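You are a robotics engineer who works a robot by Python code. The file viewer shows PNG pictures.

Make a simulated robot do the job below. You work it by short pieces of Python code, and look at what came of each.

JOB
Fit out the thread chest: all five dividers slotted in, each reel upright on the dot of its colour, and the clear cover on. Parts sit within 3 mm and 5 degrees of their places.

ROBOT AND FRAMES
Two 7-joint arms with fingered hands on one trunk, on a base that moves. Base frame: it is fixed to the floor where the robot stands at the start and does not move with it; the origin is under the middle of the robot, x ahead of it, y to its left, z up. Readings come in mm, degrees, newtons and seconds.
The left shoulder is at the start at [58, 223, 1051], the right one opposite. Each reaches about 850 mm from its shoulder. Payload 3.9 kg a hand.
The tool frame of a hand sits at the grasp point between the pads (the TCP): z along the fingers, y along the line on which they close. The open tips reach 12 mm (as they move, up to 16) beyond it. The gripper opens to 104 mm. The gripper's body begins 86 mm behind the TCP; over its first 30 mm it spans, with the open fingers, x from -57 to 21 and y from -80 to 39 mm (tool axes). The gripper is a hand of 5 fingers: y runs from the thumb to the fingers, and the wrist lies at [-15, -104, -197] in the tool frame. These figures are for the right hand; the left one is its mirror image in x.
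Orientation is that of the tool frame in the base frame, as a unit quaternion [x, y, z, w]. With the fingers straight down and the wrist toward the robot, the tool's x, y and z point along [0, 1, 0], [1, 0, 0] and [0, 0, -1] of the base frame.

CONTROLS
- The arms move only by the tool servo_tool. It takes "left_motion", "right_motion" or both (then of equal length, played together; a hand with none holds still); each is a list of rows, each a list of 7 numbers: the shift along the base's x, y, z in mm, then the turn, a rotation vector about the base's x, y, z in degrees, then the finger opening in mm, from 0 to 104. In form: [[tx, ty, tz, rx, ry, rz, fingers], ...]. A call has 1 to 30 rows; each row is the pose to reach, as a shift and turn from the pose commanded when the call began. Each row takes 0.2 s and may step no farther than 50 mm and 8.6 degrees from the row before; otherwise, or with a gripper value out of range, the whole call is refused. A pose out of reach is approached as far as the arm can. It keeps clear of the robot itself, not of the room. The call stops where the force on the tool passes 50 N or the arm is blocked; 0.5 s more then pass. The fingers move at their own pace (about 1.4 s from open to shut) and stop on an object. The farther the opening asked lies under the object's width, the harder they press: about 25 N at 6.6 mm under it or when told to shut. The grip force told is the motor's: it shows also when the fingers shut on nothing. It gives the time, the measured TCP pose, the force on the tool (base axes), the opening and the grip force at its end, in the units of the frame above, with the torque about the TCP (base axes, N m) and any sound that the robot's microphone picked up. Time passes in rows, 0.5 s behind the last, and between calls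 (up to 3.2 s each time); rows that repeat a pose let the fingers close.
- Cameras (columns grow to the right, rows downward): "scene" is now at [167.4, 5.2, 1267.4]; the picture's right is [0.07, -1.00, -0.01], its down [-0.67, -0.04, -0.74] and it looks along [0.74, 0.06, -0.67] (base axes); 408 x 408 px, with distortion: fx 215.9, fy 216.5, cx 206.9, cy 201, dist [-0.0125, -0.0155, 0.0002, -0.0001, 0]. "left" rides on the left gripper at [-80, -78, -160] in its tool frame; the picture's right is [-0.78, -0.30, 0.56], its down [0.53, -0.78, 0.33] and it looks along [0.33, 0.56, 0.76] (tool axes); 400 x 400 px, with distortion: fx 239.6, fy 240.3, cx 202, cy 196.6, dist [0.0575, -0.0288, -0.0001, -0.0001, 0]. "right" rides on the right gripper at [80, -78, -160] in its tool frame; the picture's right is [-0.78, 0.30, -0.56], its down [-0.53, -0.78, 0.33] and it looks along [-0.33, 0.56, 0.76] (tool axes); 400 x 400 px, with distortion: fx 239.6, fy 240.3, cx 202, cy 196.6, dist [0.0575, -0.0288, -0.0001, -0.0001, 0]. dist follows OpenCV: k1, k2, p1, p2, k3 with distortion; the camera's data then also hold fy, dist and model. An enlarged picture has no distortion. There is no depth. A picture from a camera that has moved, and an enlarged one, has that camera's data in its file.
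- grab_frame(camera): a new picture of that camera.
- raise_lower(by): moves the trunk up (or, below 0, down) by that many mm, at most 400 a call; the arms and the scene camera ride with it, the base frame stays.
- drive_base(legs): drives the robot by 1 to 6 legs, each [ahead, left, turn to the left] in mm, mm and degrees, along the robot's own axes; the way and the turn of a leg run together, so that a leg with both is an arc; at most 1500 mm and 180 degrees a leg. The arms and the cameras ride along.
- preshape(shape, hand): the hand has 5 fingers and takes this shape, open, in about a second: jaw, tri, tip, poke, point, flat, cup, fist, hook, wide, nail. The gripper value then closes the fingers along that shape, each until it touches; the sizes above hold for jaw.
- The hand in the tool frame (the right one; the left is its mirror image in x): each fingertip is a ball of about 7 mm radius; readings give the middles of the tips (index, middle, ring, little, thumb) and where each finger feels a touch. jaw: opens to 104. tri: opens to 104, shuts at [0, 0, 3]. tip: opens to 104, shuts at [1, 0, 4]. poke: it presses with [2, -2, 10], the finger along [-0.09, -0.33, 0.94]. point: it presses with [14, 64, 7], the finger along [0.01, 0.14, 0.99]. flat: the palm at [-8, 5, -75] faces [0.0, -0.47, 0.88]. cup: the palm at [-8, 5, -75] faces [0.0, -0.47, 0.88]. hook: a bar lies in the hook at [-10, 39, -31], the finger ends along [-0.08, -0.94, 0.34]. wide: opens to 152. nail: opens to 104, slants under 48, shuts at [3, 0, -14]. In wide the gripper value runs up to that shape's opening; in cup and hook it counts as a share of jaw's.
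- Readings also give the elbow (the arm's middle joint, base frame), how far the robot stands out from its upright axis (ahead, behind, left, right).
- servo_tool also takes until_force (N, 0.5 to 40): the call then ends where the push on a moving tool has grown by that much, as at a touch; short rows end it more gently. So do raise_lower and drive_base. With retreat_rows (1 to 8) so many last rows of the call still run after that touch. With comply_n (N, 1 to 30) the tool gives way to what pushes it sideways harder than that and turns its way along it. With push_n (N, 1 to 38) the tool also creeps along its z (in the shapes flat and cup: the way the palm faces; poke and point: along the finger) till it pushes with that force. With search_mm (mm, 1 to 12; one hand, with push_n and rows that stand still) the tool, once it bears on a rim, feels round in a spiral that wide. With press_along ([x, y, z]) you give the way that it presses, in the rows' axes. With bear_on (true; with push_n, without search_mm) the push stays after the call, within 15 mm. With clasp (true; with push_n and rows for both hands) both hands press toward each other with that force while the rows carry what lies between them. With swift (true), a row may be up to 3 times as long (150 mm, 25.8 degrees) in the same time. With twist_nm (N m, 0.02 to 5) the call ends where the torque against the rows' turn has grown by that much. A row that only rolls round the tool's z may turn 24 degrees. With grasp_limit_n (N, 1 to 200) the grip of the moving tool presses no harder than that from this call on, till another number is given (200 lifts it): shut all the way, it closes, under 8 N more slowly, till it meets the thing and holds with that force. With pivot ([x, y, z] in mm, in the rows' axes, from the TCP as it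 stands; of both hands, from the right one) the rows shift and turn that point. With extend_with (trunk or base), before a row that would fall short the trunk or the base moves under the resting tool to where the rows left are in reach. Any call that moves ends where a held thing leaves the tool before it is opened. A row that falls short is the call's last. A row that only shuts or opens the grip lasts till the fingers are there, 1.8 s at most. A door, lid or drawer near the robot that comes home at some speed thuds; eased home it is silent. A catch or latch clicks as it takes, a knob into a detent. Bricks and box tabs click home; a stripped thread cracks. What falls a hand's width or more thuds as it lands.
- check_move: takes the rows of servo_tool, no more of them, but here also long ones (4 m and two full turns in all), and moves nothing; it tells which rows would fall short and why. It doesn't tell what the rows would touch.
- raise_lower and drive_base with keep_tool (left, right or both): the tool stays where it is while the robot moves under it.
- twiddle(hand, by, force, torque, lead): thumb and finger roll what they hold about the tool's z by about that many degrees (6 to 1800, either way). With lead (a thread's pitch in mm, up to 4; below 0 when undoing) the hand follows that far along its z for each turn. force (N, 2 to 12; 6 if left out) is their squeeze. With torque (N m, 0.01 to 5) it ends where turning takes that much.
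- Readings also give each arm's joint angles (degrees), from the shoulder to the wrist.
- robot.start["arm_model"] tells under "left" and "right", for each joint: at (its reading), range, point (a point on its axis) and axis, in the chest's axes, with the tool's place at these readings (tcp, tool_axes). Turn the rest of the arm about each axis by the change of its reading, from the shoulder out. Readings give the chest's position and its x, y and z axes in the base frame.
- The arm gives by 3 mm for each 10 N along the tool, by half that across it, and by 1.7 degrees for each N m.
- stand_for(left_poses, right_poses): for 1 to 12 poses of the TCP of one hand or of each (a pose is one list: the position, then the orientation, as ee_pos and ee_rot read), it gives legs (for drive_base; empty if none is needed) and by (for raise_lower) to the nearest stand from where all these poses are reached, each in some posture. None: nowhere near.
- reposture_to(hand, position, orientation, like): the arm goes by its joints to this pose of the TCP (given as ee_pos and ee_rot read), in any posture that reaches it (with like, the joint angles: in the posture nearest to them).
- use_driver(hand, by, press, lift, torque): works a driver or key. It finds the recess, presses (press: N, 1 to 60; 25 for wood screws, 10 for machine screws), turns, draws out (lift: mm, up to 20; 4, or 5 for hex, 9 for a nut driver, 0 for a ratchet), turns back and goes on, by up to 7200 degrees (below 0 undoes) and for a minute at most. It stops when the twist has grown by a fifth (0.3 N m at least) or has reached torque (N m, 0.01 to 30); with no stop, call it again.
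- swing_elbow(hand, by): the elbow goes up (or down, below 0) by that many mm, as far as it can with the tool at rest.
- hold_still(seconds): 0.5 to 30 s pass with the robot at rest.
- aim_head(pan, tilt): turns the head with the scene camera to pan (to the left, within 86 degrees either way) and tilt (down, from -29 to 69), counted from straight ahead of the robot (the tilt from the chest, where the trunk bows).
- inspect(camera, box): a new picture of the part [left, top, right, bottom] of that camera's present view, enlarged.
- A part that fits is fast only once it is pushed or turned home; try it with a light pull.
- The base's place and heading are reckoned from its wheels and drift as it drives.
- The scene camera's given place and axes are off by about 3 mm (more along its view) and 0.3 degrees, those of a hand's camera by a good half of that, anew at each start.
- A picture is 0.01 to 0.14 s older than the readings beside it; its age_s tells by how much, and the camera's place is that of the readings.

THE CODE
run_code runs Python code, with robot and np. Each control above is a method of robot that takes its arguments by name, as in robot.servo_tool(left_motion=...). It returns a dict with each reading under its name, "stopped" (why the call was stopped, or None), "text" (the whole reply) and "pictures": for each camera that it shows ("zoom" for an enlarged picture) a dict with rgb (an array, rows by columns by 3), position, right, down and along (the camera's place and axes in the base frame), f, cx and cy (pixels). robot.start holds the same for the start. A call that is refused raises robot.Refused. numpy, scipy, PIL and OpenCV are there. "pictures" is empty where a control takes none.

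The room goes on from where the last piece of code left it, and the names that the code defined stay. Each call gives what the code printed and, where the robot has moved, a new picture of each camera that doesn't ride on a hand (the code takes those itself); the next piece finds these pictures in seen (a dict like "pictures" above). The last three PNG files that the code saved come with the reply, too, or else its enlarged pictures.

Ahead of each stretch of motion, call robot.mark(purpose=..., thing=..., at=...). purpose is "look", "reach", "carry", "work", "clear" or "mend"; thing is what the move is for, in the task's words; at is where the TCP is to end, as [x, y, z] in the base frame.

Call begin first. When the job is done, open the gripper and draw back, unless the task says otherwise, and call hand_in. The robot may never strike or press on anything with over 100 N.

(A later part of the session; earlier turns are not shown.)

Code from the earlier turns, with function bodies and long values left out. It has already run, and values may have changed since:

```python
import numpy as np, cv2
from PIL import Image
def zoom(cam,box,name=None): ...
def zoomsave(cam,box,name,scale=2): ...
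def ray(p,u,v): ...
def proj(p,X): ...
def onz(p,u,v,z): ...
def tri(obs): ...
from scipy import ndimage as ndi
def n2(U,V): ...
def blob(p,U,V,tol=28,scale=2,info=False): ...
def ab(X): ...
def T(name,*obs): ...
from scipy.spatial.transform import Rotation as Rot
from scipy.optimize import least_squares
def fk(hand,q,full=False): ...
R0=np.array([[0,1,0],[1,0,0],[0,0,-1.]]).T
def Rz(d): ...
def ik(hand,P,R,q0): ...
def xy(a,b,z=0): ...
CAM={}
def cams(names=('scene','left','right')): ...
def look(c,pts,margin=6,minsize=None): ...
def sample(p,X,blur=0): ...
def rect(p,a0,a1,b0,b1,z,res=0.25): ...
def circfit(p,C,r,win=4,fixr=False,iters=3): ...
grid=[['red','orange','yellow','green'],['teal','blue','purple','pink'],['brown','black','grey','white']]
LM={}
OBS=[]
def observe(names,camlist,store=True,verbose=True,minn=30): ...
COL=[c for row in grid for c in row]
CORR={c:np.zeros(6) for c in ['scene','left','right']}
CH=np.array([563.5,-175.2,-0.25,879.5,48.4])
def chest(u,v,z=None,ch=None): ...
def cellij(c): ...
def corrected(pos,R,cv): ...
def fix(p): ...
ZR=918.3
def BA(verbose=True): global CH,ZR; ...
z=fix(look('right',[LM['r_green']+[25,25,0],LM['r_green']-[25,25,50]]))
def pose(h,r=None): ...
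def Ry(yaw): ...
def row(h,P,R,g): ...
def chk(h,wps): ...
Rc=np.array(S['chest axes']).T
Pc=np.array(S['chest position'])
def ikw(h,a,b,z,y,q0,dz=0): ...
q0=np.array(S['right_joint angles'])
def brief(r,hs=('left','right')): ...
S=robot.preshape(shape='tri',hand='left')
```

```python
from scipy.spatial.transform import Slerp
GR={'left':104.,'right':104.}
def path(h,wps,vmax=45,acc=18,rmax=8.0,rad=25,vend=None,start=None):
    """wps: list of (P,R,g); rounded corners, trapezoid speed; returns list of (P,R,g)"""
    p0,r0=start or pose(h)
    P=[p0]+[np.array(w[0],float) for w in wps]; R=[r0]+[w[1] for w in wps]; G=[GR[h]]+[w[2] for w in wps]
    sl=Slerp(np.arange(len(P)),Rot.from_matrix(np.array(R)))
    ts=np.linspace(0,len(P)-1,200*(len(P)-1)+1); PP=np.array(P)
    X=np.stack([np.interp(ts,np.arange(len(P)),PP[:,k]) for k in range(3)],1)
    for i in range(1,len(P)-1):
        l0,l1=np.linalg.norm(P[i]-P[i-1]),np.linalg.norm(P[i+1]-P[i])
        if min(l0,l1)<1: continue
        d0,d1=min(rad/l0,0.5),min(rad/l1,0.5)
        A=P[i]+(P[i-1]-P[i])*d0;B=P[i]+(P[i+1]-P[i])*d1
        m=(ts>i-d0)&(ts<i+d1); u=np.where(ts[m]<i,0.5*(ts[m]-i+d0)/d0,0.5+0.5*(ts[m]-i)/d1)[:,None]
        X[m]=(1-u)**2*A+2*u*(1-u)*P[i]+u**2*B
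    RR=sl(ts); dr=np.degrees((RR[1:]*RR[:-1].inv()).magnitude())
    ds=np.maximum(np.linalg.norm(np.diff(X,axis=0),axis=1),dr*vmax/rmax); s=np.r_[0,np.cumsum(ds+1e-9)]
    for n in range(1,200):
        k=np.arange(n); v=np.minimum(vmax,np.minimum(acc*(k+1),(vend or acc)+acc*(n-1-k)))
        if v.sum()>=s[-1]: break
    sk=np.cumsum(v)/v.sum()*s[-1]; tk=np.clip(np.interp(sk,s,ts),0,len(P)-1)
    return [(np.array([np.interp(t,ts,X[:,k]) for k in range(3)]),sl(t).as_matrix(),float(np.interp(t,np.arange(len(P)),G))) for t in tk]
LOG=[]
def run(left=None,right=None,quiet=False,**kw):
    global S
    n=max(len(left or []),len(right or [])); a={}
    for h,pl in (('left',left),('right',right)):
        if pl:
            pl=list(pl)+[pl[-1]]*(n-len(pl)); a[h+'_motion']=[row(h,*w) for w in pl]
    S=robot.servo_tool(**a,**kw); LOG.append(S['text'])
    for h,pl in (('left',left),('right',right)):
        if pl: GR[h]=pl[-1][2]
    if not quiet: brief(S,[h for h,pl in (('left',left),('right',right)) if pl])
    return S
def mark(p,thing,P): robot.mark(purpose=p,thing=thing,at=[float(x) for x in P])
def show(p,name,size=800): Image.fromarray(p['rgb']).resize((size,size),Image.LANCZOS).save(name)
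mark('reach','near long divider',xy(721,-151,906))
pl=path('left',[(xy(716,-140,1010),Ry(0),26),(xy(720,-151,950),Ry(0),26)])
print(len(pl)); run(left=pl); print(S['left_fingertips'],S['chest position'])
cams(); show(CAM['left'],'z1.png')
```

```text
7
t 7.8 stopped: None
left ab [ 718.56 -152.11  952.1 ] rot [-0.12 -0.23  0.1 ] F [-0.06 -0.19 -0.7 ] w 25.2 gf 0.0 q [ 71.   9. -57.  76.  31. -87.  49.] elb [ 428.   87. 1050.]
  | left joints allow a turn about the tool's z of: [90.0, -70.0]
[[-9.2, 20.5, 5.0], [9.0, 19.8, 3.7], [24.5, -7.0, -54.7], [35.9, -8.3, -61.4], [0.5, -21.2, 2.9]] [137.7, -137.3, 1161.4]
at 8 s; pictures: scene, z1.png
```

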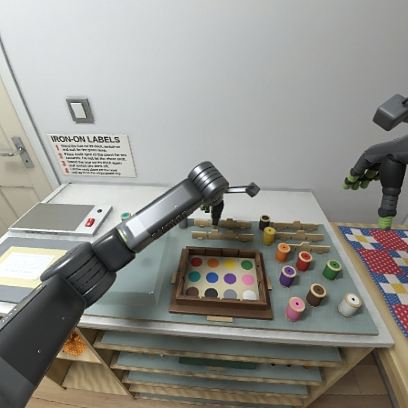

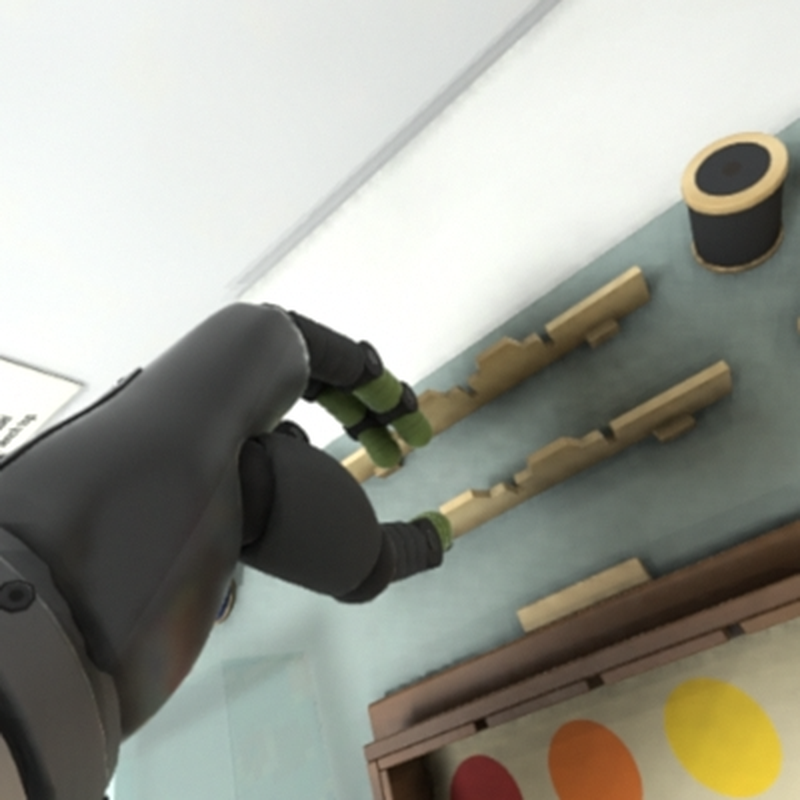

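```python
observe(['d_red','d_orange','d_yellow','r_black'],['left']); observe([n for n in LM if n not in('r_teal','r_blue','r_grey')],['scene'],verbose=False); BA()
DIM=dict(L=198.5,Ls=151,H=28,t=4.0,sw=5.6,sd=14,tb=26,tt=18,th=12,p=48.1)
def outline(kind,D=None):
    D=D or DIM; H=D['H'];p=D['p'];s=D['sw']/2
    tab=lambda c:[(c-D['tb']/2,H),(c-D['tt']/2,H+D['th']),(c+D['tt']/2,H+D['th']),(c+D['tb']/2,H)]
    if kind=='L':
        l=D['L']/2; slot=lambda c:[(c-s,H),(c-s,H-D['sd']),(c+s,H-D['sd']),(c+s,H)]
        return np.array([(-l,0),(-l,H)]+slot(-p)+tab(-p/2)+slot(0)+tab(p/2)+slot(p)+[(l,H),(l,0)],float)
    l=D['Ls']/2; slot=lambda c:[(c+s,0),(c+s,D['sd']),(c-s,D['sd']),(c-s,0)]
    return np.array([(-l,0),(-l,H)]+tab(0)+[(l,H),(l,0)]+slot(p/2)+slot(-p/2),float)
# divider frame: local x = thickness, y = length, z = up; x6=(a,b,z,rx,ry,yaw)
def frame(x6): return xy(*x6[:3]),Rz(18.7)@Rot.from_euler('xyz',x6[3:6],degrees=True).as_matrix()
def toX6(P,R): return np.r_[ab(P),Rot.from_matrix(Rz(-18.7)@R).as_euler('xyz',degrees=True)]
def div_edges(kind,x6,campos,D=None,ref=None):
    """segments (local) that can be seen"""
    D=D or DIM; O=outline(kind,D); P,R=frame(x6 if ref is None else ref); c=R.T@(campos-P); sg=np.sign(c[0]); t=D['t']/2; E=[]
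    O0=outline(kind)
    for i in range(len(O)):
        j=(i+1)%len(O); d=O0[j]-O0[i]; n=np.array([-d[1],d[0]]); n/=np.linalg.norm(n)
        E.append(([sg*t,*O[i]],[sg*t,*O[j]]))
        v=c[1:]-(O0[i]+O0[j])/2
        if n@v/np.linalg.norm(c)>0.25 and np.linalg.norm(d)>7 and n[1]>0.9: E.append(([-sg*t,*O[i]],[-sg*t,*O[j]]))
    return np.array(E)
def edge_meas(p,A,B,win,mask=None,step=1.5,ming=2.0):
    """A,B: world segment ends. returns seg index, fraction, measured pixel, normal"""
    im=p.get('_f'); 
    if im is None: im=p['_f']=cv2.GaussianBlur(p['rgb'].astype(np.float32),(0,0),0.7)
    W=im.shape[0]; out=[]
    for k,(a,b) in enumerate(zip(A,B)):
        L=np.linalg.norm(b-a)
        if L<4: continue
        fr=np.arange(1.5,L-1.49,step)/L; X=a+(b-a)*fr[:,None]; uv=proj(p,X); e=proj(p,[a,b]); d=e[1]-e[0]
        if np.linalg.norm(d)<4: continue
        d/=np.linalg.norm(d); n=np.array([-d[1],d[0]]); mm=np.linalg.norm(X-p['position'],axis=1)/p['f']
        w=max(win/mm.mean(),1.5); o=np.arange(-w-1,w+1.01,0.2)
        Q=uv[:,None,:]+o[None,:,None]*n
        ok=((Q>1)&(Q<W-2)).all((1,2))
        if mask is not None: ok&=mask(X,uv)
        if not ok.any(): continue
        V=np.stack([np.mean([ndi.map_coordinates(im[...,c],[Q[...,1]+s*d[1],Q[...,0]+s*d[0]],order=1,mode='nearest') for s in(-1.5,0,1.5)],0) for c in range(3)],-1)
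        g=np.linalg.norm(ndi.gaussian_filter1d(V,2,axis=1,order=1),axis=2)*5
        pk=np.zeros_like(g,bool); pk[:,1:-1]=(g[:,1:-1]>=g[:,2:])&(g[:,1:-1]>g[:,:-2]); pk&=(np.abs(o)<=w)
        sc=np.where(pk,np.sqrt(g)*np.exp(-0.5*(o/(0.8*w))**2),0); j=sc.argmax(1); gj=g[np.arange(len(j)),j]
        ok&=(sc.max(1)>0)&(gj>ming)
        for i in np.nonzero(ok)[0]: out.append((k,fr[i],*Q[i,j[i]],*n,mm[i]))
    return np.array(out).reshape(-1,7)
def fit_edges(pics,edgefun,x0,sig,wins=(2.5,1.5,1.0,0.7),verbose=True):
    """edgefun(x,p,xref)->world segments (n,2,3)"""
    x=np.array(x0,float); x0=x.copy(); sig=np.array(sig,float)
    for win in wins:
        xr=x.copy(); M=[]
        for p in pics:
            E=edgefun(x,p,xr); M.append(edge_meas(p,E[:,0],E[:,1],win,p.get('mask')))
        def res(x):
            r=[]
            for p,m in zip(pics,M):
                if not len(m): continue
                E=edgefun(x,p,xr)[m[:,0].astype(int)]; X=E[:,0]+(E[:,1]-E[:,0])*m[:,1:2]
                r.append(((proj(p,X)-m[:,2:4])*m[:,4:6]).sum(1)*m[:,6]/(0.25*win+0.05))
            return np.concatenate(r)
        def rob(x):
            r=res(x); return np.r_[np.sign(r)*np.sqrt(np.log1p(r*r)),(x-x0)/sig*2]
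        s=least_squares(rob,x,x_scale=np.minimum(sig,1)); x=s.x
    r=res(x)*(0.25*win+0.05)
    if verbose: print('fit',x,'n',[len(m) for m in M],'inl',(np.abs(r)<0.3).mean().round(2),'med',np.median(np.abs(r)).round(2))
    return x
def divfun(kind,dims=()):
    def f(x,p,xr):
        D=dict(DIM); D.update({k:x[6+i] for i,k in enumerate(dims)})
        P,R=frame(x); return div_edges(kind,x,p['position'],D,xr)@R.T+P
    return f
def overlay(p,E,size=800,col=(255,0,0),im=None):
    s=size/p['rgb'].shape[0]
    if im is None: im=np.array(Image.fromarray(p['rgb']).resize((size,size),Image.LANCZOS))
    for a,b in E:
        u=(proj(p,[a,b])+.5)*s-.5
        if np.abs(u).max()<1e4: cv2.line(im,tuple((u[0]*16).astype(int)),tuple((u[1]*16).astype(int)),col,1,cv2.LINE_AA,4)
    return im
def divpts(kind,x6,y0=-1e3,y1=1e3):
    P,R=frame(x6); O=outline(kind); O=np.c_[0*O[:,0],np.clip(O[:,0],y0,y1),O[:,1]]; return O@R.T+P
LA=np.array([720,-175.3,871,0,0,0]); LB=np.array([780,-175.3,871,0,0,0])
pl_=fix(look('left',divpts('L',LA,-100,35))); ps_=fix(look('scene',divpts('L',LA)))
dims=('L','H','t','sw','sd','tb','tt','th')
x=fit_edges([pl_,ps_],divfun('L',dims),np.r_[LA,[DIM[k] for k in dims]],[4,4,4,.1,1,.5]+[1]*8,wins=(3,2,1.5,1,0.7,0.7))
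for i,p in enumerate([pl_,ps_]): Image.fromarray(overlay(p,divfun('L',dims)(x,p,x))).save(f'z{i+1}.png')
```

```text
left d_red [ 611.54 -101.09  883.35] 17.0 32
left d_orange [ 611.67 -149.15  883.35] 16.98 46
left d_yellow [ 611.75 -197.16  883.35] 16.96 64
left r_black [ 778.93 -315.    921.24] 12.4 72
scene [-0.74 -3.5   2.76 -0.06  0.08  0.17]
left [ 0.45 -0.6  -1.52 -0.09  0.05  0.04]
right [-1.94  1.23  0.92  0.22 -0.05  0.11]
CH [ 563.13 -174.77    0.02  884.55   47.95] sd [1.23 1.09 0.11 1.36 0.09] ZR 922.14 res mean/max 0.06 0.28 d_white scene
fit [ 717.72 -174.46  872.47    0.02   -0.14    0.09  197.93   28.13    4.05
    5.18   14.51   25.87   17.92   12.03] n [299, 430] inl 0.89 med 0.06
at 8 s; pictures: z1.png, z2.png
```

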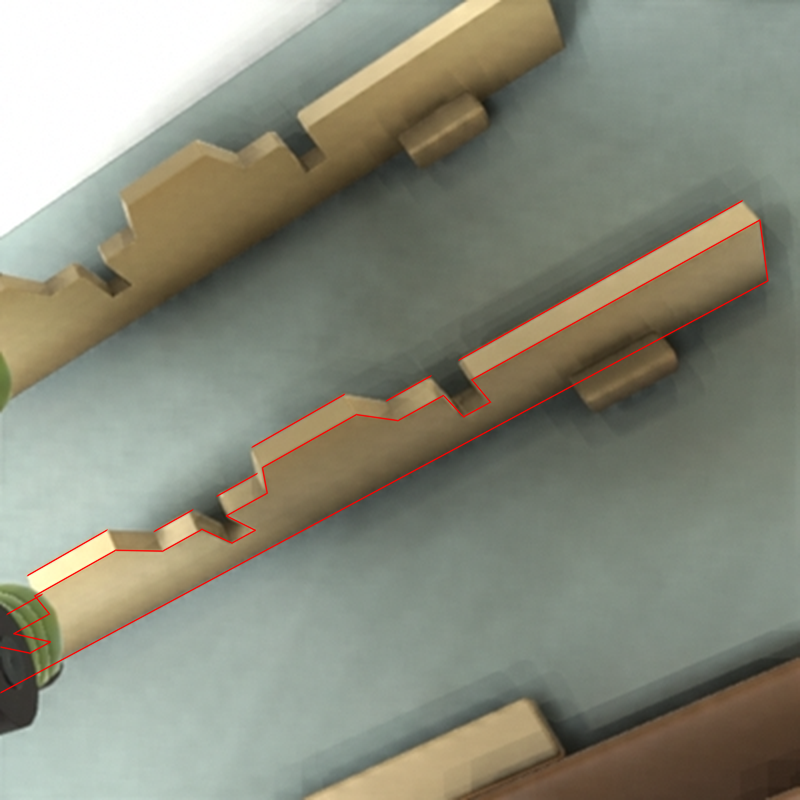

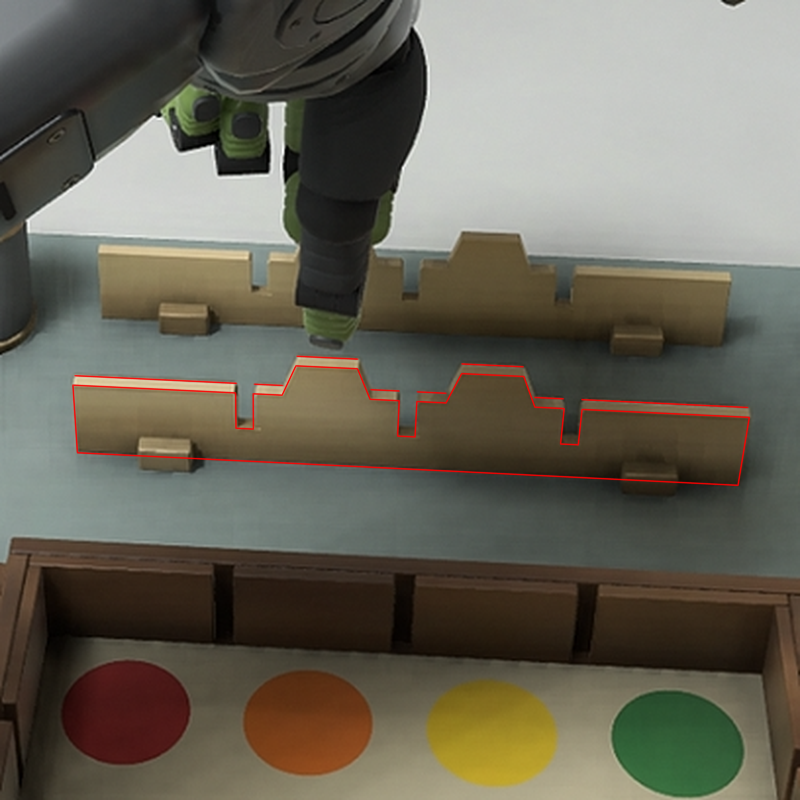

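```python
DIM.update(L=198,Ls=150,H=28,t=4,sw=5.2,sd=14.5,p=48)
CD=dict(hr=28,hu=72,hv=96,lt=4,sw=5.2,wt=6)
def chest_edges(D,campos=None,inner=True):
    hu,hv,lt,s,z=D['hu'],D['hv'],D['lt'],D['sw']/2,D['hr']; E=[]
    ou,ov=hu+lt+D['wt'],hv+lt+D['wt']
    for sg in(1,-1):
        E+=[([sg*ou,-ov,z],[sg*ou,ov,z]),([-ou,sg*ov,z],[ou,sg*ov,z])]
        ks=[-hv,-48-s,-48+s,-s,s,48-s,48+s,hv]
        for i in range(0,8,2): E.append(([sg*hu,ks[i],z],[sg*hu,ks[i+1],z]))
        for k in ks[1:-1]:
            E.append(([sg*hu,k,z],[sg*(hu+lt),k,z]))
            if campos is not None and sg*campos[0]<50: E.append(([sg*hu,k,z],[sg*hu,k,0]))
        if campos is not None and sg*campos[0]<50: E.append(([sg*hu,-hv,0],[sg*hu,hv,0]))
        ks=[-hu,-24-s,-24+s,24-s,24+s,hu]
        for i in range(0,6,2): E.append(([ks[i],sg*hv,z],[ks[i+1],sg*hv,z]))
        for k in ks[1:-1]:
            E.append(([k,sg*hv,z],[k,sg*(hv+lt),z]))
            if campos is not None and sg*campos[1]<70: E.append(([k,sg*hv,z],[k,sg*hv,0]))
    return np.array(E,float)
def chx(): return np.array([CH[0],CH[1],CH[3],0,0,CH[2]])
def chestfun(dims=()):
    def f(x,p,xr):
        D=dict(CD); D.update({k:x[6+i] for i,k in enumerate(dims)}); P,R=frame(x); Pr,Rr=frame(xr)
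        return chest_edges(D,Rr.T@(p['position']-Pr))@R.T+P
    return f
pcs=[fix(look('scene',[chest(-85,110,912),chest(85,0,912),chest(-85,0,884),chest(85,110,912)],2)),fix(look('scene',[chest(-85,-110,912),chest(85,0,912),chest(-85,0,884),chest(85,-110,912)],2)),fix(look('left',[chest(40,110,912),chest(85,110,912),chest(85,-80,912),chest(40,-70,884)],2))]
dims=('hr','hu','hv','lt','sw','wt')
x=fit_edges(pcs,chestfun(dims),np.r_[chx(),[CD[k] for k in dims]],[1,1,.1,.01,.01,.2]+[2]*6,wins=(2,1.5,1,0.7,0.7)); print(chx())
for i,p in enumerate(pcs): Image.fromarray(overlay(p,chestfun(dims)(x,p,x),col=(0,255,255))).save(f'z{i+1}.png')
```

```text
fit [ 563.2  -174.56  884.53   -0.      0.      0.04   27.41   71.94   95.96
    3.88    5.22    5.88] n [719, 733, 225] inl 0.84 med 0.1
[ 563.13 -174.77  884.55    0.      0.      0.02]
at 8 s; pictures: z1.png, z2.png, z3.png
```

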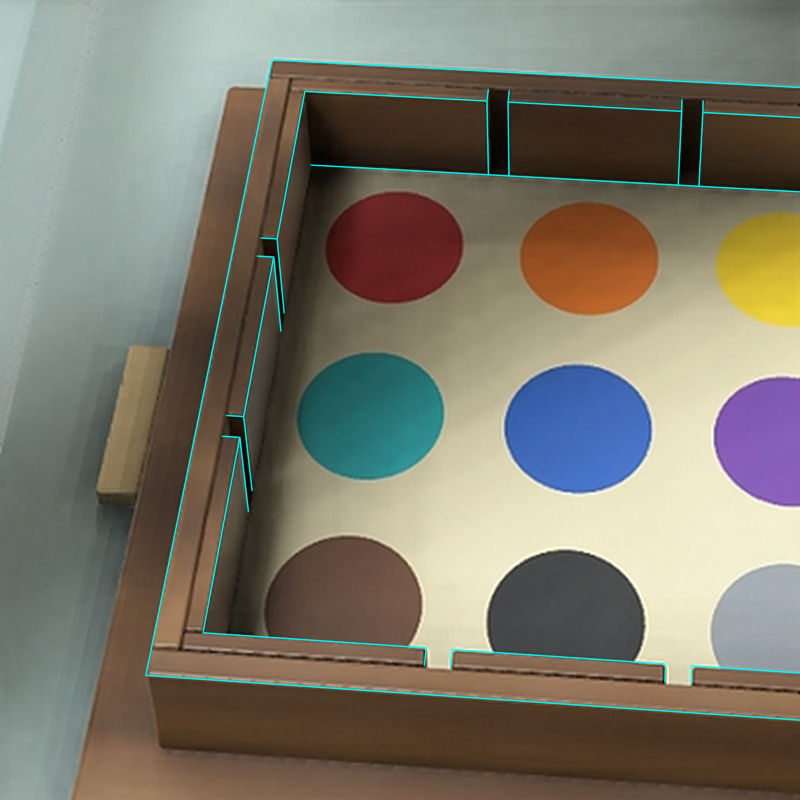

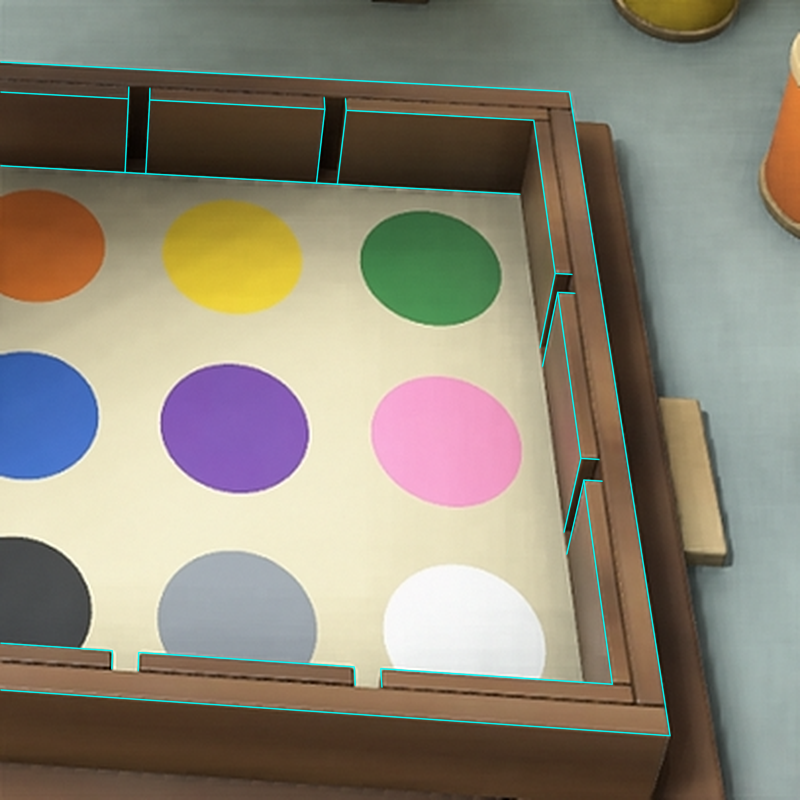

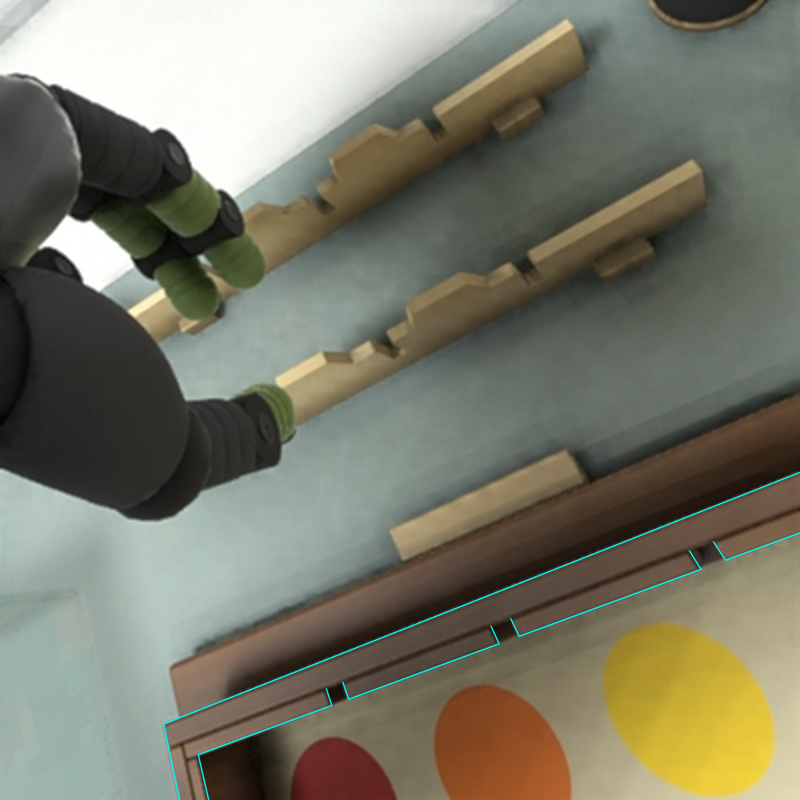

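```python
CD.update(hr=27.5)
LA=np.array([717.72,-174.46,872.47,0,0,0.05])
G=xy(LA[0]+0.5,LA[1]+24,906.5)
mark('reach','near long divider',G)
run(left=path('left',[(G,Ry(0),20)],vmax=25,acc=12)); print(S['left_fingertips'])
cams(('left',)); z=fix(look('left',divpts('L',LA,-30,60),20)); show(z,'z1.png')
```

```text
t 8.8 stopped: None
left ab [ 718.22 -150.62  906.  ] rot [ 0.    0.   -0.06] F [-0.22 -0.35  0.8 ] w 20.7 gf 0.1 q [ 67.   9. -58.  75.  28. -83.  50.] elb [ 422.   87. 1028.]
  | left joints allow a turn about the tool's z of: [90.0, -70.0]
[[-9.2, 16.2, 4.1], [9.9, 17.3, 4.3], [24.5, -7.0, -54.7], [36.1, -8.8, -62.4], [-0.6, -17.3, 3.3]]
at 9 s; pictures: scene, z1.png
```

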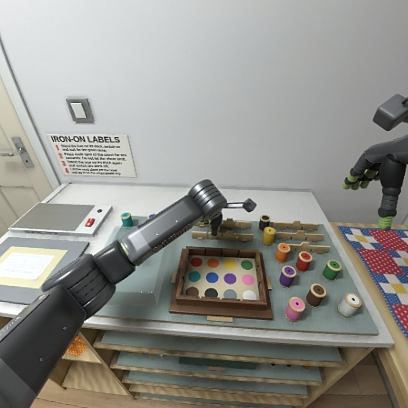

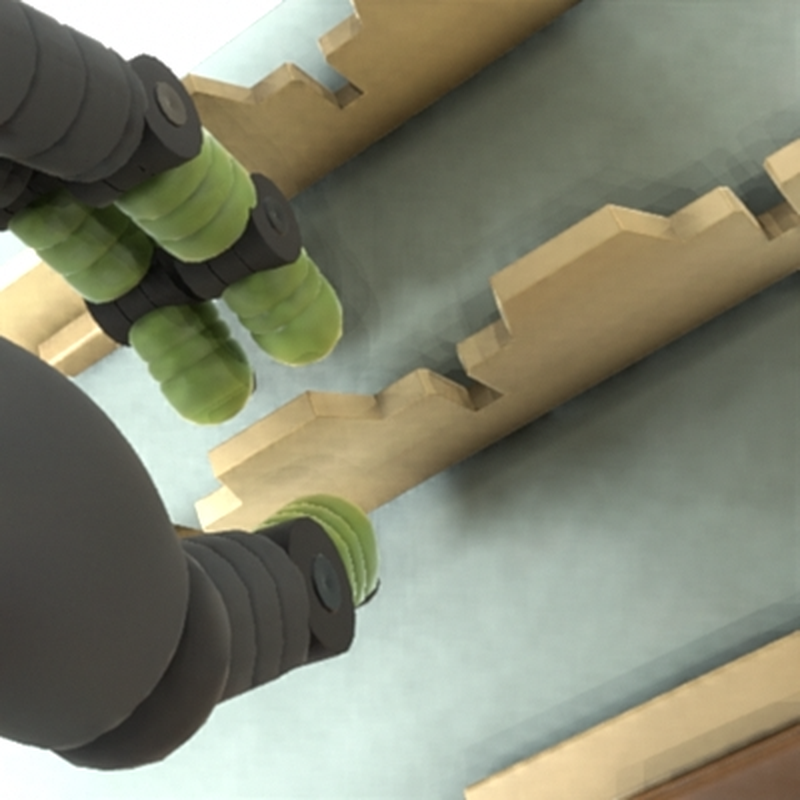

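```python
def tips(h,r=None):
    P,R=pose(h,r); return np.array((r or S)[h+'_fingertips'])@R.T+P
def drawtips(p,h,im,size=800):
    s=size/p['rgb'].shape[0]
    for t in tips(h)[[0,1,4]]:
        u=(proj(p,t)[0]+.5)*s-.5; cv2.circle(im,tuple(u.round().astype(int)),int(7*p['f']/((t-p['position'])@p['along'])*s),(0,0,255),1,cv2.LINE_AA)
    return im
def hold(h,g,n=1): P,R=pose(h); return [(P,R,g)]*n
z2=fix(look('left',divpts('L',LA,-100,35)))
x=fit_edges([z2],divfun('L'),LA,[2,2,1,.1,.3,.3])
Image.fromarray(drawtips(z,'left',overlay(z,divfun('L')(x,z,x)))).save('z1.png')
print(np.array([ab(t) for t in tips('left')]))
```

```text
fit [ 717.67 -175.23  872.07   -0.02   -0.11    0.07] n [312] inl 0.88 med 0.05
[[ 734.41 -159.84  901.9 ]
 [ 735.53 -140.74  901.7 ]
 [ 711.25 -126.12  960.7 ]
 [ 709.46 -114.51  968.4 ]
 [ 700.92 -151.21  902.7 ]]
at 9 s; pictures: z1.png
```

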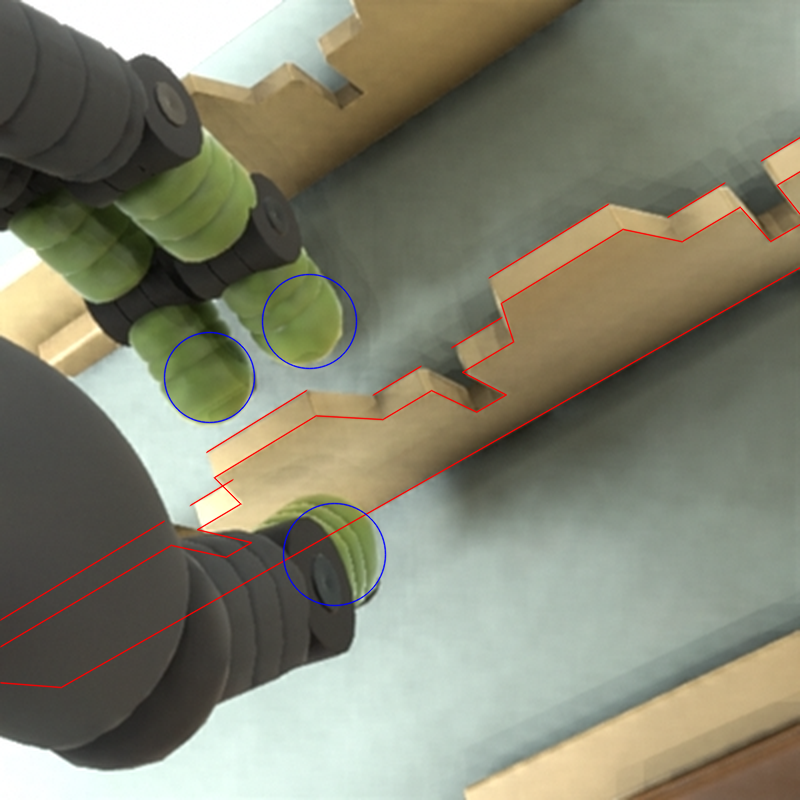

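```python
run(left=hold('left',0)); print(S['left_fingertips'],S['left_ft_torque'])
cams(); z2=fix(look('left',divpts('L',LA,-100,35))); z3=fix(look('scene',divpts('L',LA)))
x=fit_edges([z2,z3],divfun('L'),LA,[2,2,1,1,5,2])
for i,p in enumerate([z2,z3]): Image.fromarray(overlay(p,divfun('L')(x,p,x))).save(f'z{i+1}.png')
```

```text
t 10.2 stopped: None
left ab [ 718.25 -150.84  906.1 ] rot [ 0.    0.   -0.06] F [-0.73 -0.91 -0.4 ] w 1.5 gf 25.0 q [ 67.   9. -58.  75.  28. -83.  50.] elb [ 422.   87. 1028.]
  | left_mean force: [0.32, 0.03, 0.07]
  | left_touch: [[-9.0, 2.1, 2.8], [8.7, 2.4, 3.2], -, -, [0.4, -2.3, 2.0]]
  | right_mean force: [-0.2, 0.23, -0.12]
  | left joints allow a turn about the tool's z of: [90.0, -70.0]
[[-9.2, 5.9, 3.1], [8.5, 6.0, 3.1], [24.7, -7.1, -58.0], [36.2, -8.3, -63.7], [0.9, -7.0, 1.2]] [-0.01, -0.02, 0.01]
fit [ 717.51 -174.48  872.89    0.09    1.98    0.33] n [304, 422] inl 0.7 med 0.16
at 10 s; pictures: scene, z1.png, z2.png
```

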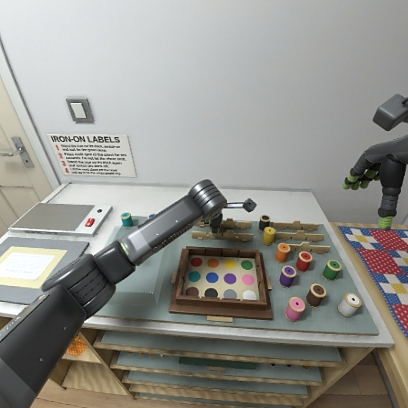

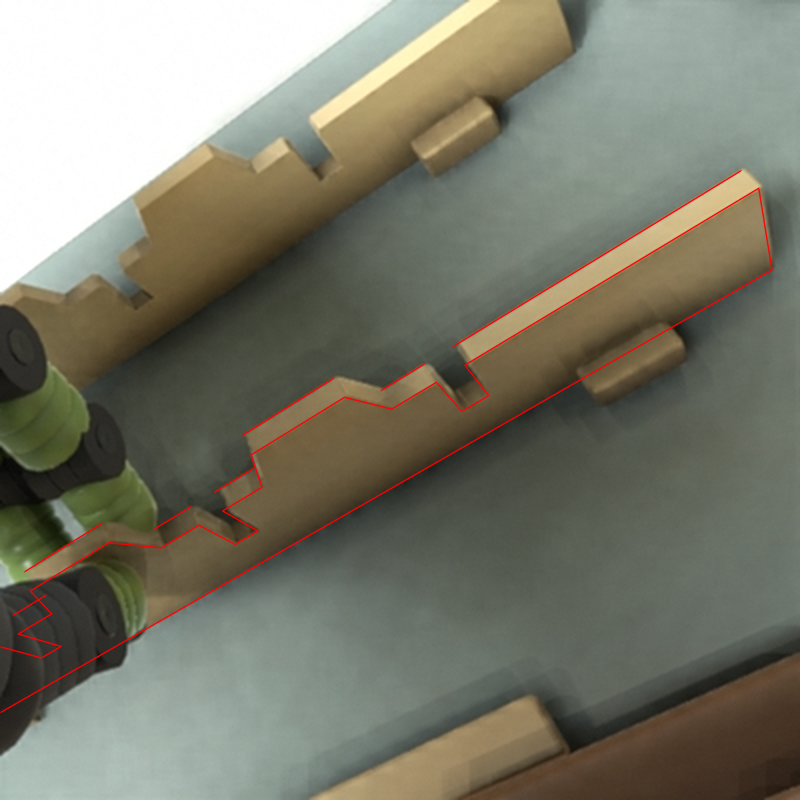

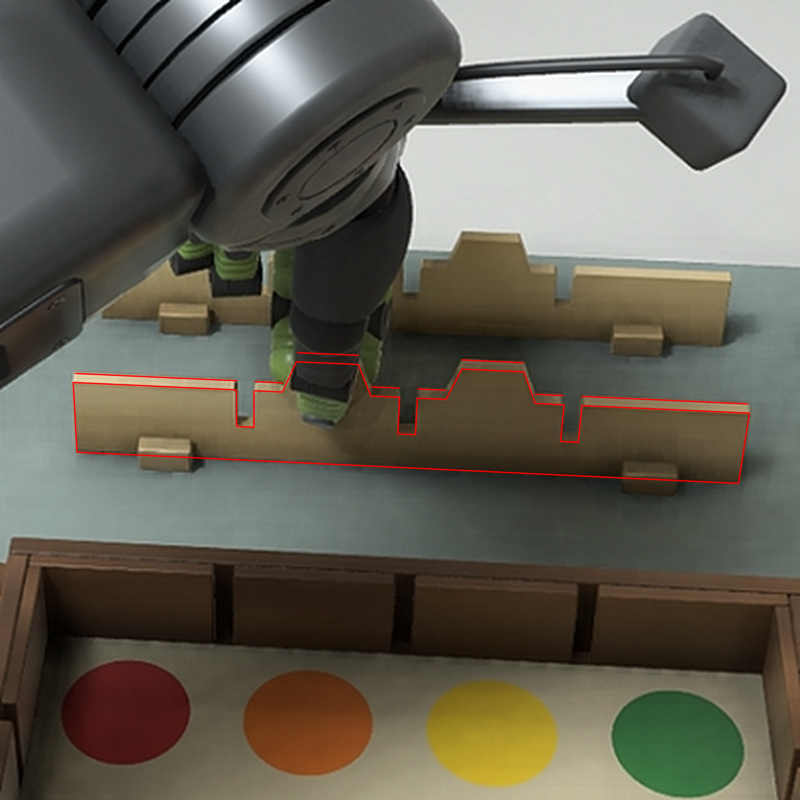

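```python
def inhand(h,x6): P,R=pose(h); Pd,Rd=frame(x6); return R.T@(Pd-P),R.T@Rd
def predicted(h,IH): P,R=pose(h); return toX6(P+R@IH[0],R@IH[1])
def tcp_for(IH,x6): Pd,Rd=frame(x6); R=Rd@IH[1].T; return Pd-R@IH[0],R
IH=inhand('left',x)
def slotL(u,z): return np.r_[ab(chest(u,0,z)),0,0,CH[2]]
P1,R1_=tcp_for(IH,slotL(24,919)); P0,R0_=pose('left')
mark('carry','near long divider',tcp_for(IH,slotL(24,884.1))[0])
run(left=path('left',[(P0+[0,0,60],R0_,0),(P1+[0,0,14],R1_,0),(P1,R1_,0)],vmax=40,acc=14,vend=8,rad=25)); print(S['left_fingertips'])
cams(); xp=predicted('left',IH); print(xp)
show(CAM['left'],'z1.png'); show(look('scene',divpts('L',xp),20),'z2.png')
```

```text
t 12.3 stopped: None
left ab [ 586.01 -150.11  952.7 ] rot [-0.04 -1.72 -0.56] F [ 0.    0.32 -0.3 ] w 0.5 gf 16.9 q [  63.   16.  -58.  110.   28. -105.   63.] elb [ 406.  129. 1009.]
  | left_touch: [[-9.1, 2.7, 3.7], [7.6, 3.4, 5.6], -, -, [-1.6, -0.7, 3.1]]
  | left joints allow a turn about the tool's z of: [220.0, -110.0]
[[-8.7, 6.8, 4.3], [9.1, 3.9, 2.2], [24.5, -3.7, -66.1], [37.5, -5.3, -71.2], [-1.9, -4.3, 2.4]]
[ 586.05 -173.76  919.49    0.05    0.26   -0.18]
at 12 s; pictures: scene, z1.png, z2.png
```

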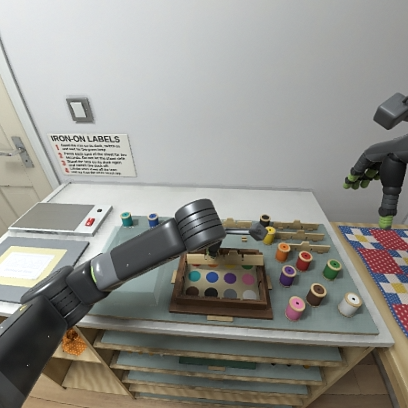

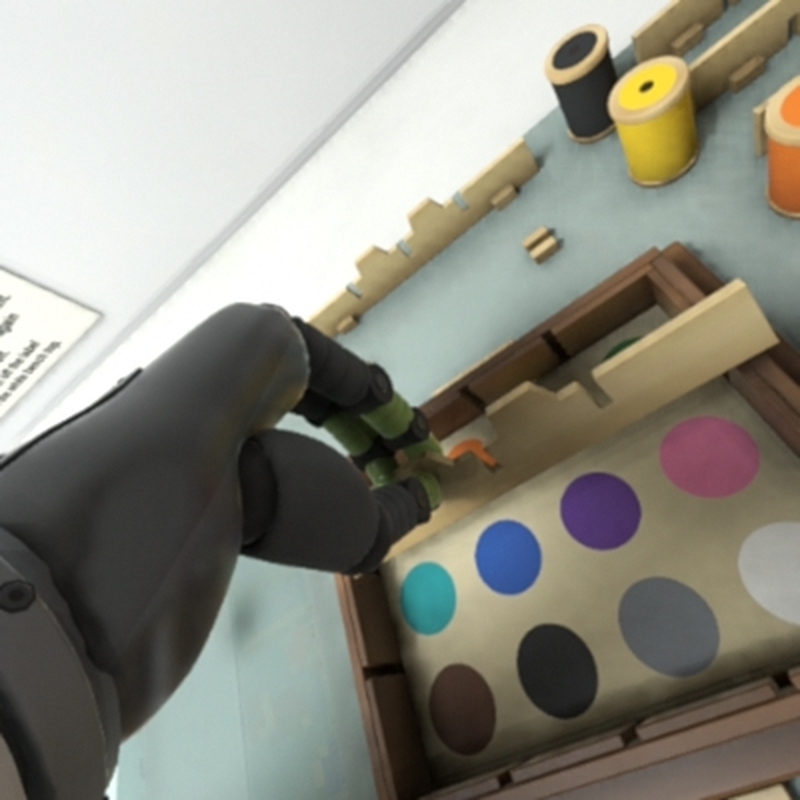

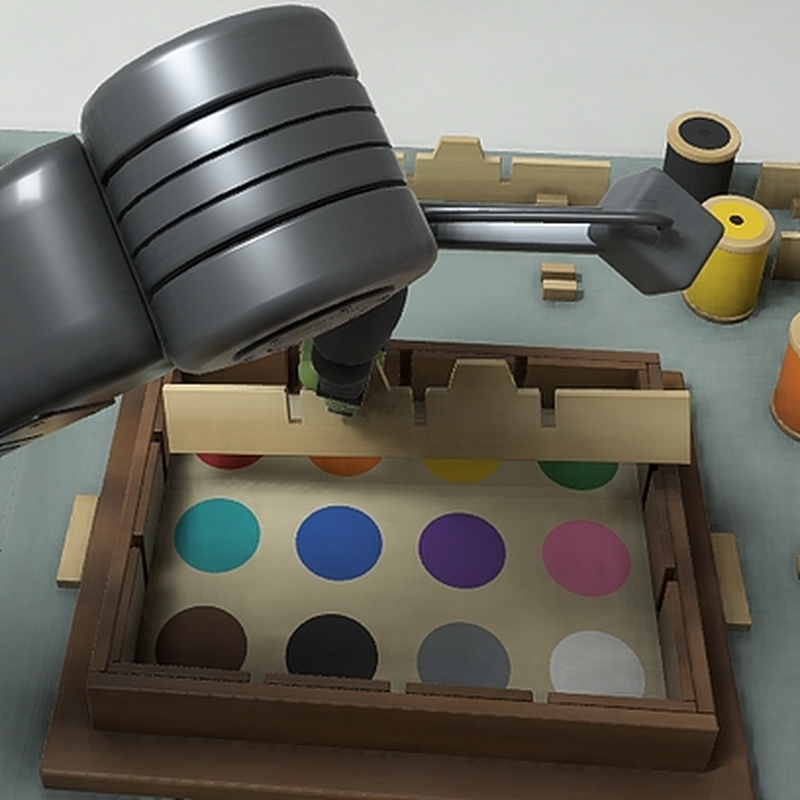

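```python
observe(['d_teal','d_blue','d_purple','d_pink','d_brown','d_black','d_grey','d_white','r_black','r_yellow'],['left']); observe(['d_teal','d_blue','d_purple','d_pink','d_brown','d_black','d_grey','d_white','r_black','r_purple','r_pink','r_white','r_green','r_teal','r_blue'],['scene'],verbose=False); print(BA())
zs=fix(look('scene',divpts('L',xp),20)); cl=fix(CAM['left'])
def ptsfit(obs,x0):
    def f(x):
        P,R=frame(x); return np.concatenate([proj(p,P+R@np.array(X,float))[0]-((np.array(uv)+.5)*p['rgb'].shape[0]/800-.5) for p,X,uv in obs])
    s=least_squares(f,x0); print(s.x,np.abs(s.fun).max()); return s.x
x=ptsfit([(zs,(-2,99,28),(164,388)),(zs,(-2,99,0),(170,453)),(zs,(-2,-99,28),(690,393)),(zs,(-2,-99,0),(692,464)),(cl,(-2,-99,28),(744,281)),(cl,(-2,-99,0),(779,342))],xp)
z2=fix(look('left',divpts('L',x,-100,35))); z3=fix(look('scene',divpts('L',x)))
x=fit_edges([z2,z3],divfun('L'),x,[3,3,3,3,8,3])
for i,p in enumerate([z2,z3]): Image.fromarray(overlay(p,divfun('L')(x,p,x))).save(f'z{i+1}.png')
z=fix(look('left',[pose('left')[0]+[20,20,20],pose('left')[0]-[20,20,20]],15)); show(z,'z3.png')
```

```text
left d_teal [ 564.04 -102.99  884.55] 16.8 72
left d_blue [ 564.13 -150.68  884.55] 16.8 72
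left d_purple [ 564.17 -198.39  884.55] 16.84 72
left d_pink [ 564.24 -246.12  884.55] 16.87 72
left d_brown [ 516.31 -103.02  884.55] 16.84 72
left d_black [ 516.33 -150.79  884.55] 16.83 72
left d_grey [ 516.45 -198.47  884.55] 16.87 72
left d_white [ 516.53 -246.21  884.55] 16.89 36
left r_black [ 778.04 -315.4   922.14] 12.31 72
left r_yellow [ 717.46 -321.02  922.14] 12.39 72
scene [-0.04 -3.55  2.94 -0.05  0.03  0.14]
left [ 0.19 -0.11 -1.66 -0.    0.05 -0.04]
right [-1.64  1.26  1.23  0.27 -0.05  0.07]
CH [ 563.36 -175.06    0.08  884.65   47.94] sd [1.17 1.05 0.09 1.28 0.08] ZR 922.21 res mean/max 0.06 0.29 d_white scene
[[-0.11  0.31 -0.1  -0.06 -0.01  0.02]
 [ 0.31 -0.51  0.15  0.05  0.02 -0.04]
 [-0.17  0.13 -0.07  0.01 -0.01  0.02]
 [-0.05  0.04  0.02  0.01 -0.    0.  ]
 [ 0.02 -0.04 -0.25  0.01 -0.    0.  ]
 [-0.04 -0.02  0.09 -0.    0.    0.  ]
 [ 0.02  0.01  0.08 -0.01  0.   -0.  ]
 [-0.01  0.02  0.08 -0.   -0.    0.  ]]
[ 576.67 -182.36  923.25   -6.64   22.81   -4.6 ] 0.8144521761518604
fit [ 577.41 -181.96  922.93   -6.92   18.65   -4.71] n [333, 435] inl 0.84 med 0.16
at 12 s; pictures: z1.png, z2.png, z3.png
```

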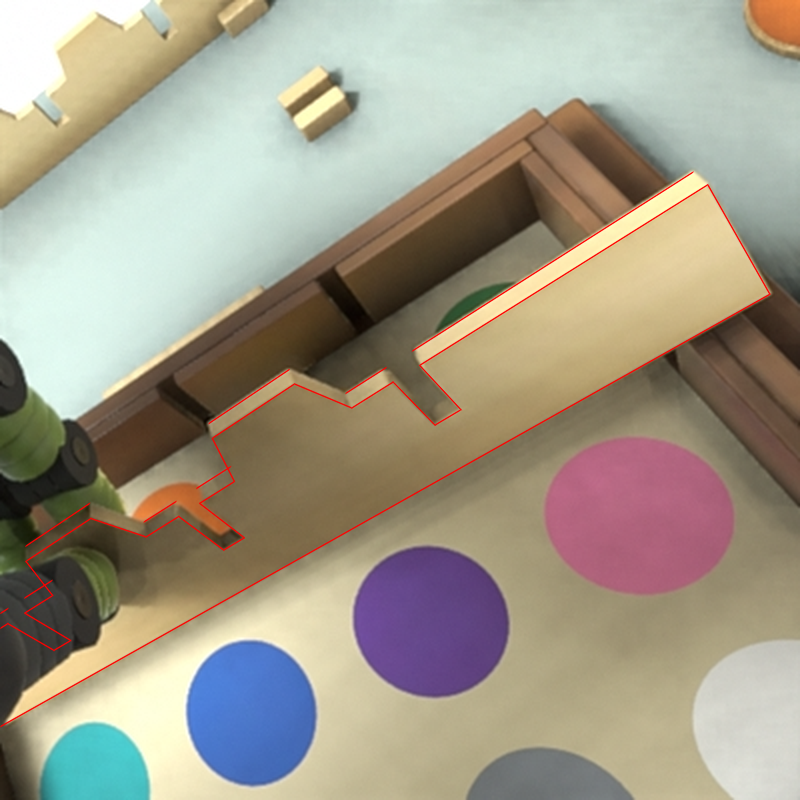

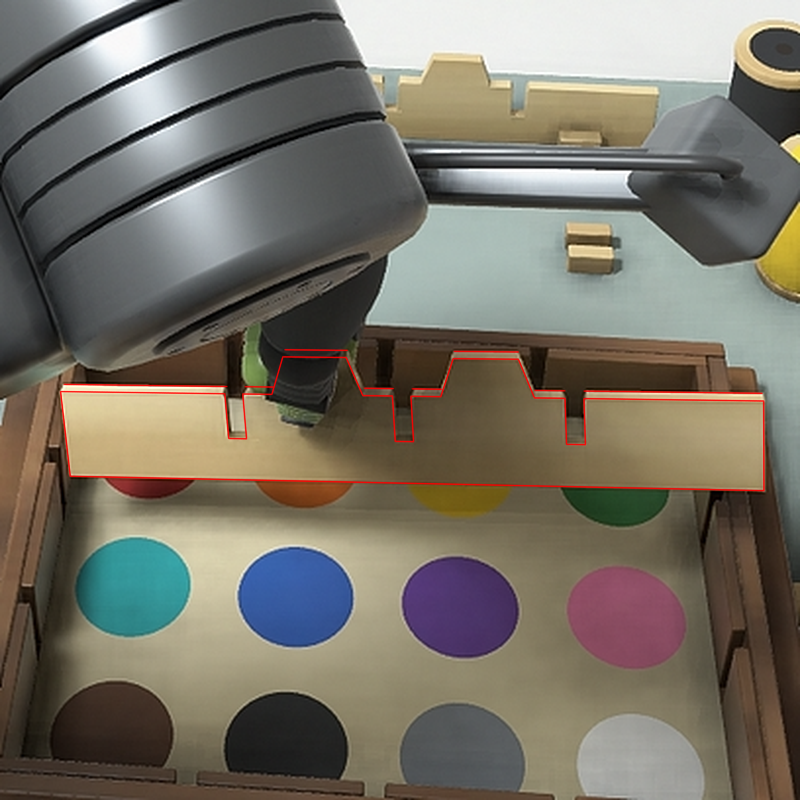

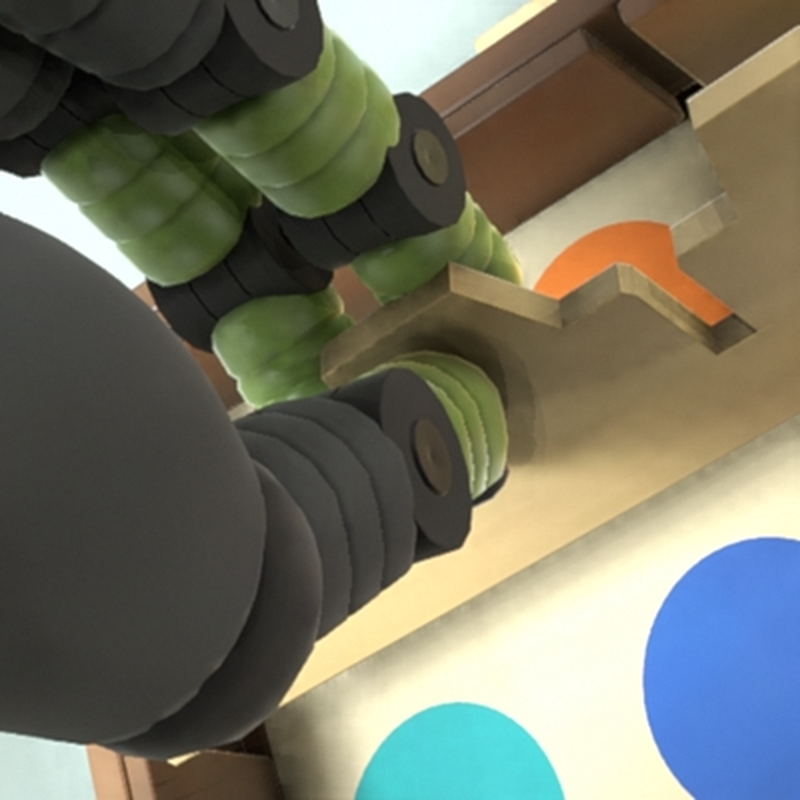

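```python
def refit(pics,kind,x,n=3,sig=(5,5,5,5,15,5),wins=(1.5,1.0,0.7)):
    for i in range(n): x=fit_edges(pics,divfun(kind),x,sig,wins=wins,verbose=(i==n-1))
    return x
xa=refit([z2,z3],'L',x); xb=refit([z2,z3],'L',np.array([576.67,-182.36,923.25,-6.64,22.81,-4.6]))
x=xb
IH=inhand('left',x)
P1,R1_=tcp_for(IH,slotL(24,919)); print(ab(P1))
P0,R0_=pose('left'); Rm=Slerp([0,1],Rot.from_matrix([R0_,R1_]))(0.5).as_matrix()
run(left=path('left',[((P0+P1)/2+[0,0,3],Rm,0),(P1,R1_,0)],vmax=30,rmax=6,acc=14)); print(S['left_fingertips'])
def measure_div(h,kind,xp,yr=(-100,35),pics=None):
    cams(); a=fix(look(h,divpts(kind,xp,*yr))); b=fix(look('scene',divpts(kind,xp)))
    x=refit([a,b],kind,xp,n=1,wins=(3,2,1.5,1)); x=refit([a,b],kind,x,n=2)
    for i,p in enumerate([a,b]): Image.fromarray(overlay(p,divfun(kind)(x,p,x))).save(f'z{i+1}.png')
    return x,[a,b]
xp=predicted('left',IH); print('pred',xp); x,pp=measure_div('left','L',xp)
```

```text
fit [ 577.41 -181.96  922.94   -6.92   18.65   -4.71] n [333, 435] inl 0.85 med 0.16
fit [ 577.4  -181.96  922.94   -6.92   18.66   -4.71] n [333, 435] inl 0.85 med 0.16
[ 583.44 -146.44  952.79]
t 13.8 stopped: None
left ab [ 583.91 -145.07  952.5 ] rot [  6.46 -20.47   2.92] F [ 0.41  0.6  -0.6 ] w 0.3 gf 17.6 q [  63.   17.  -72.  118.    6. -108.   70.] elb [ 400.  130. 1004.]
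  | left_touch: [[-5.3, 2.0, 1.9], -, -, -, [1.5, 1.9, 2.0]]
  | left joints allow a turn about the tool's z of: [250.0, -10.0]
[[-9.1, 4.2, 3.5], [11.1, 1.3, 2.0], [24.5, -3.7, -66.1], [37.5, -5.3, -71.2], [2.7, -3.4, 0.4]]
pred [ 587.76 -173.51  918.58    0.25    0.12    0.08]
fit [ 588.24 -172.95  917.52    1.36    0.33    0.78] n [155, 233] inl 0.45 med 0.35
fit [ 588.41 -172.57  917.33    2.05    0.11    1.52] n [134, 211] inl 0.51 med 0.29
at 14 s; pictures: scene, z1.png, z2.png
```

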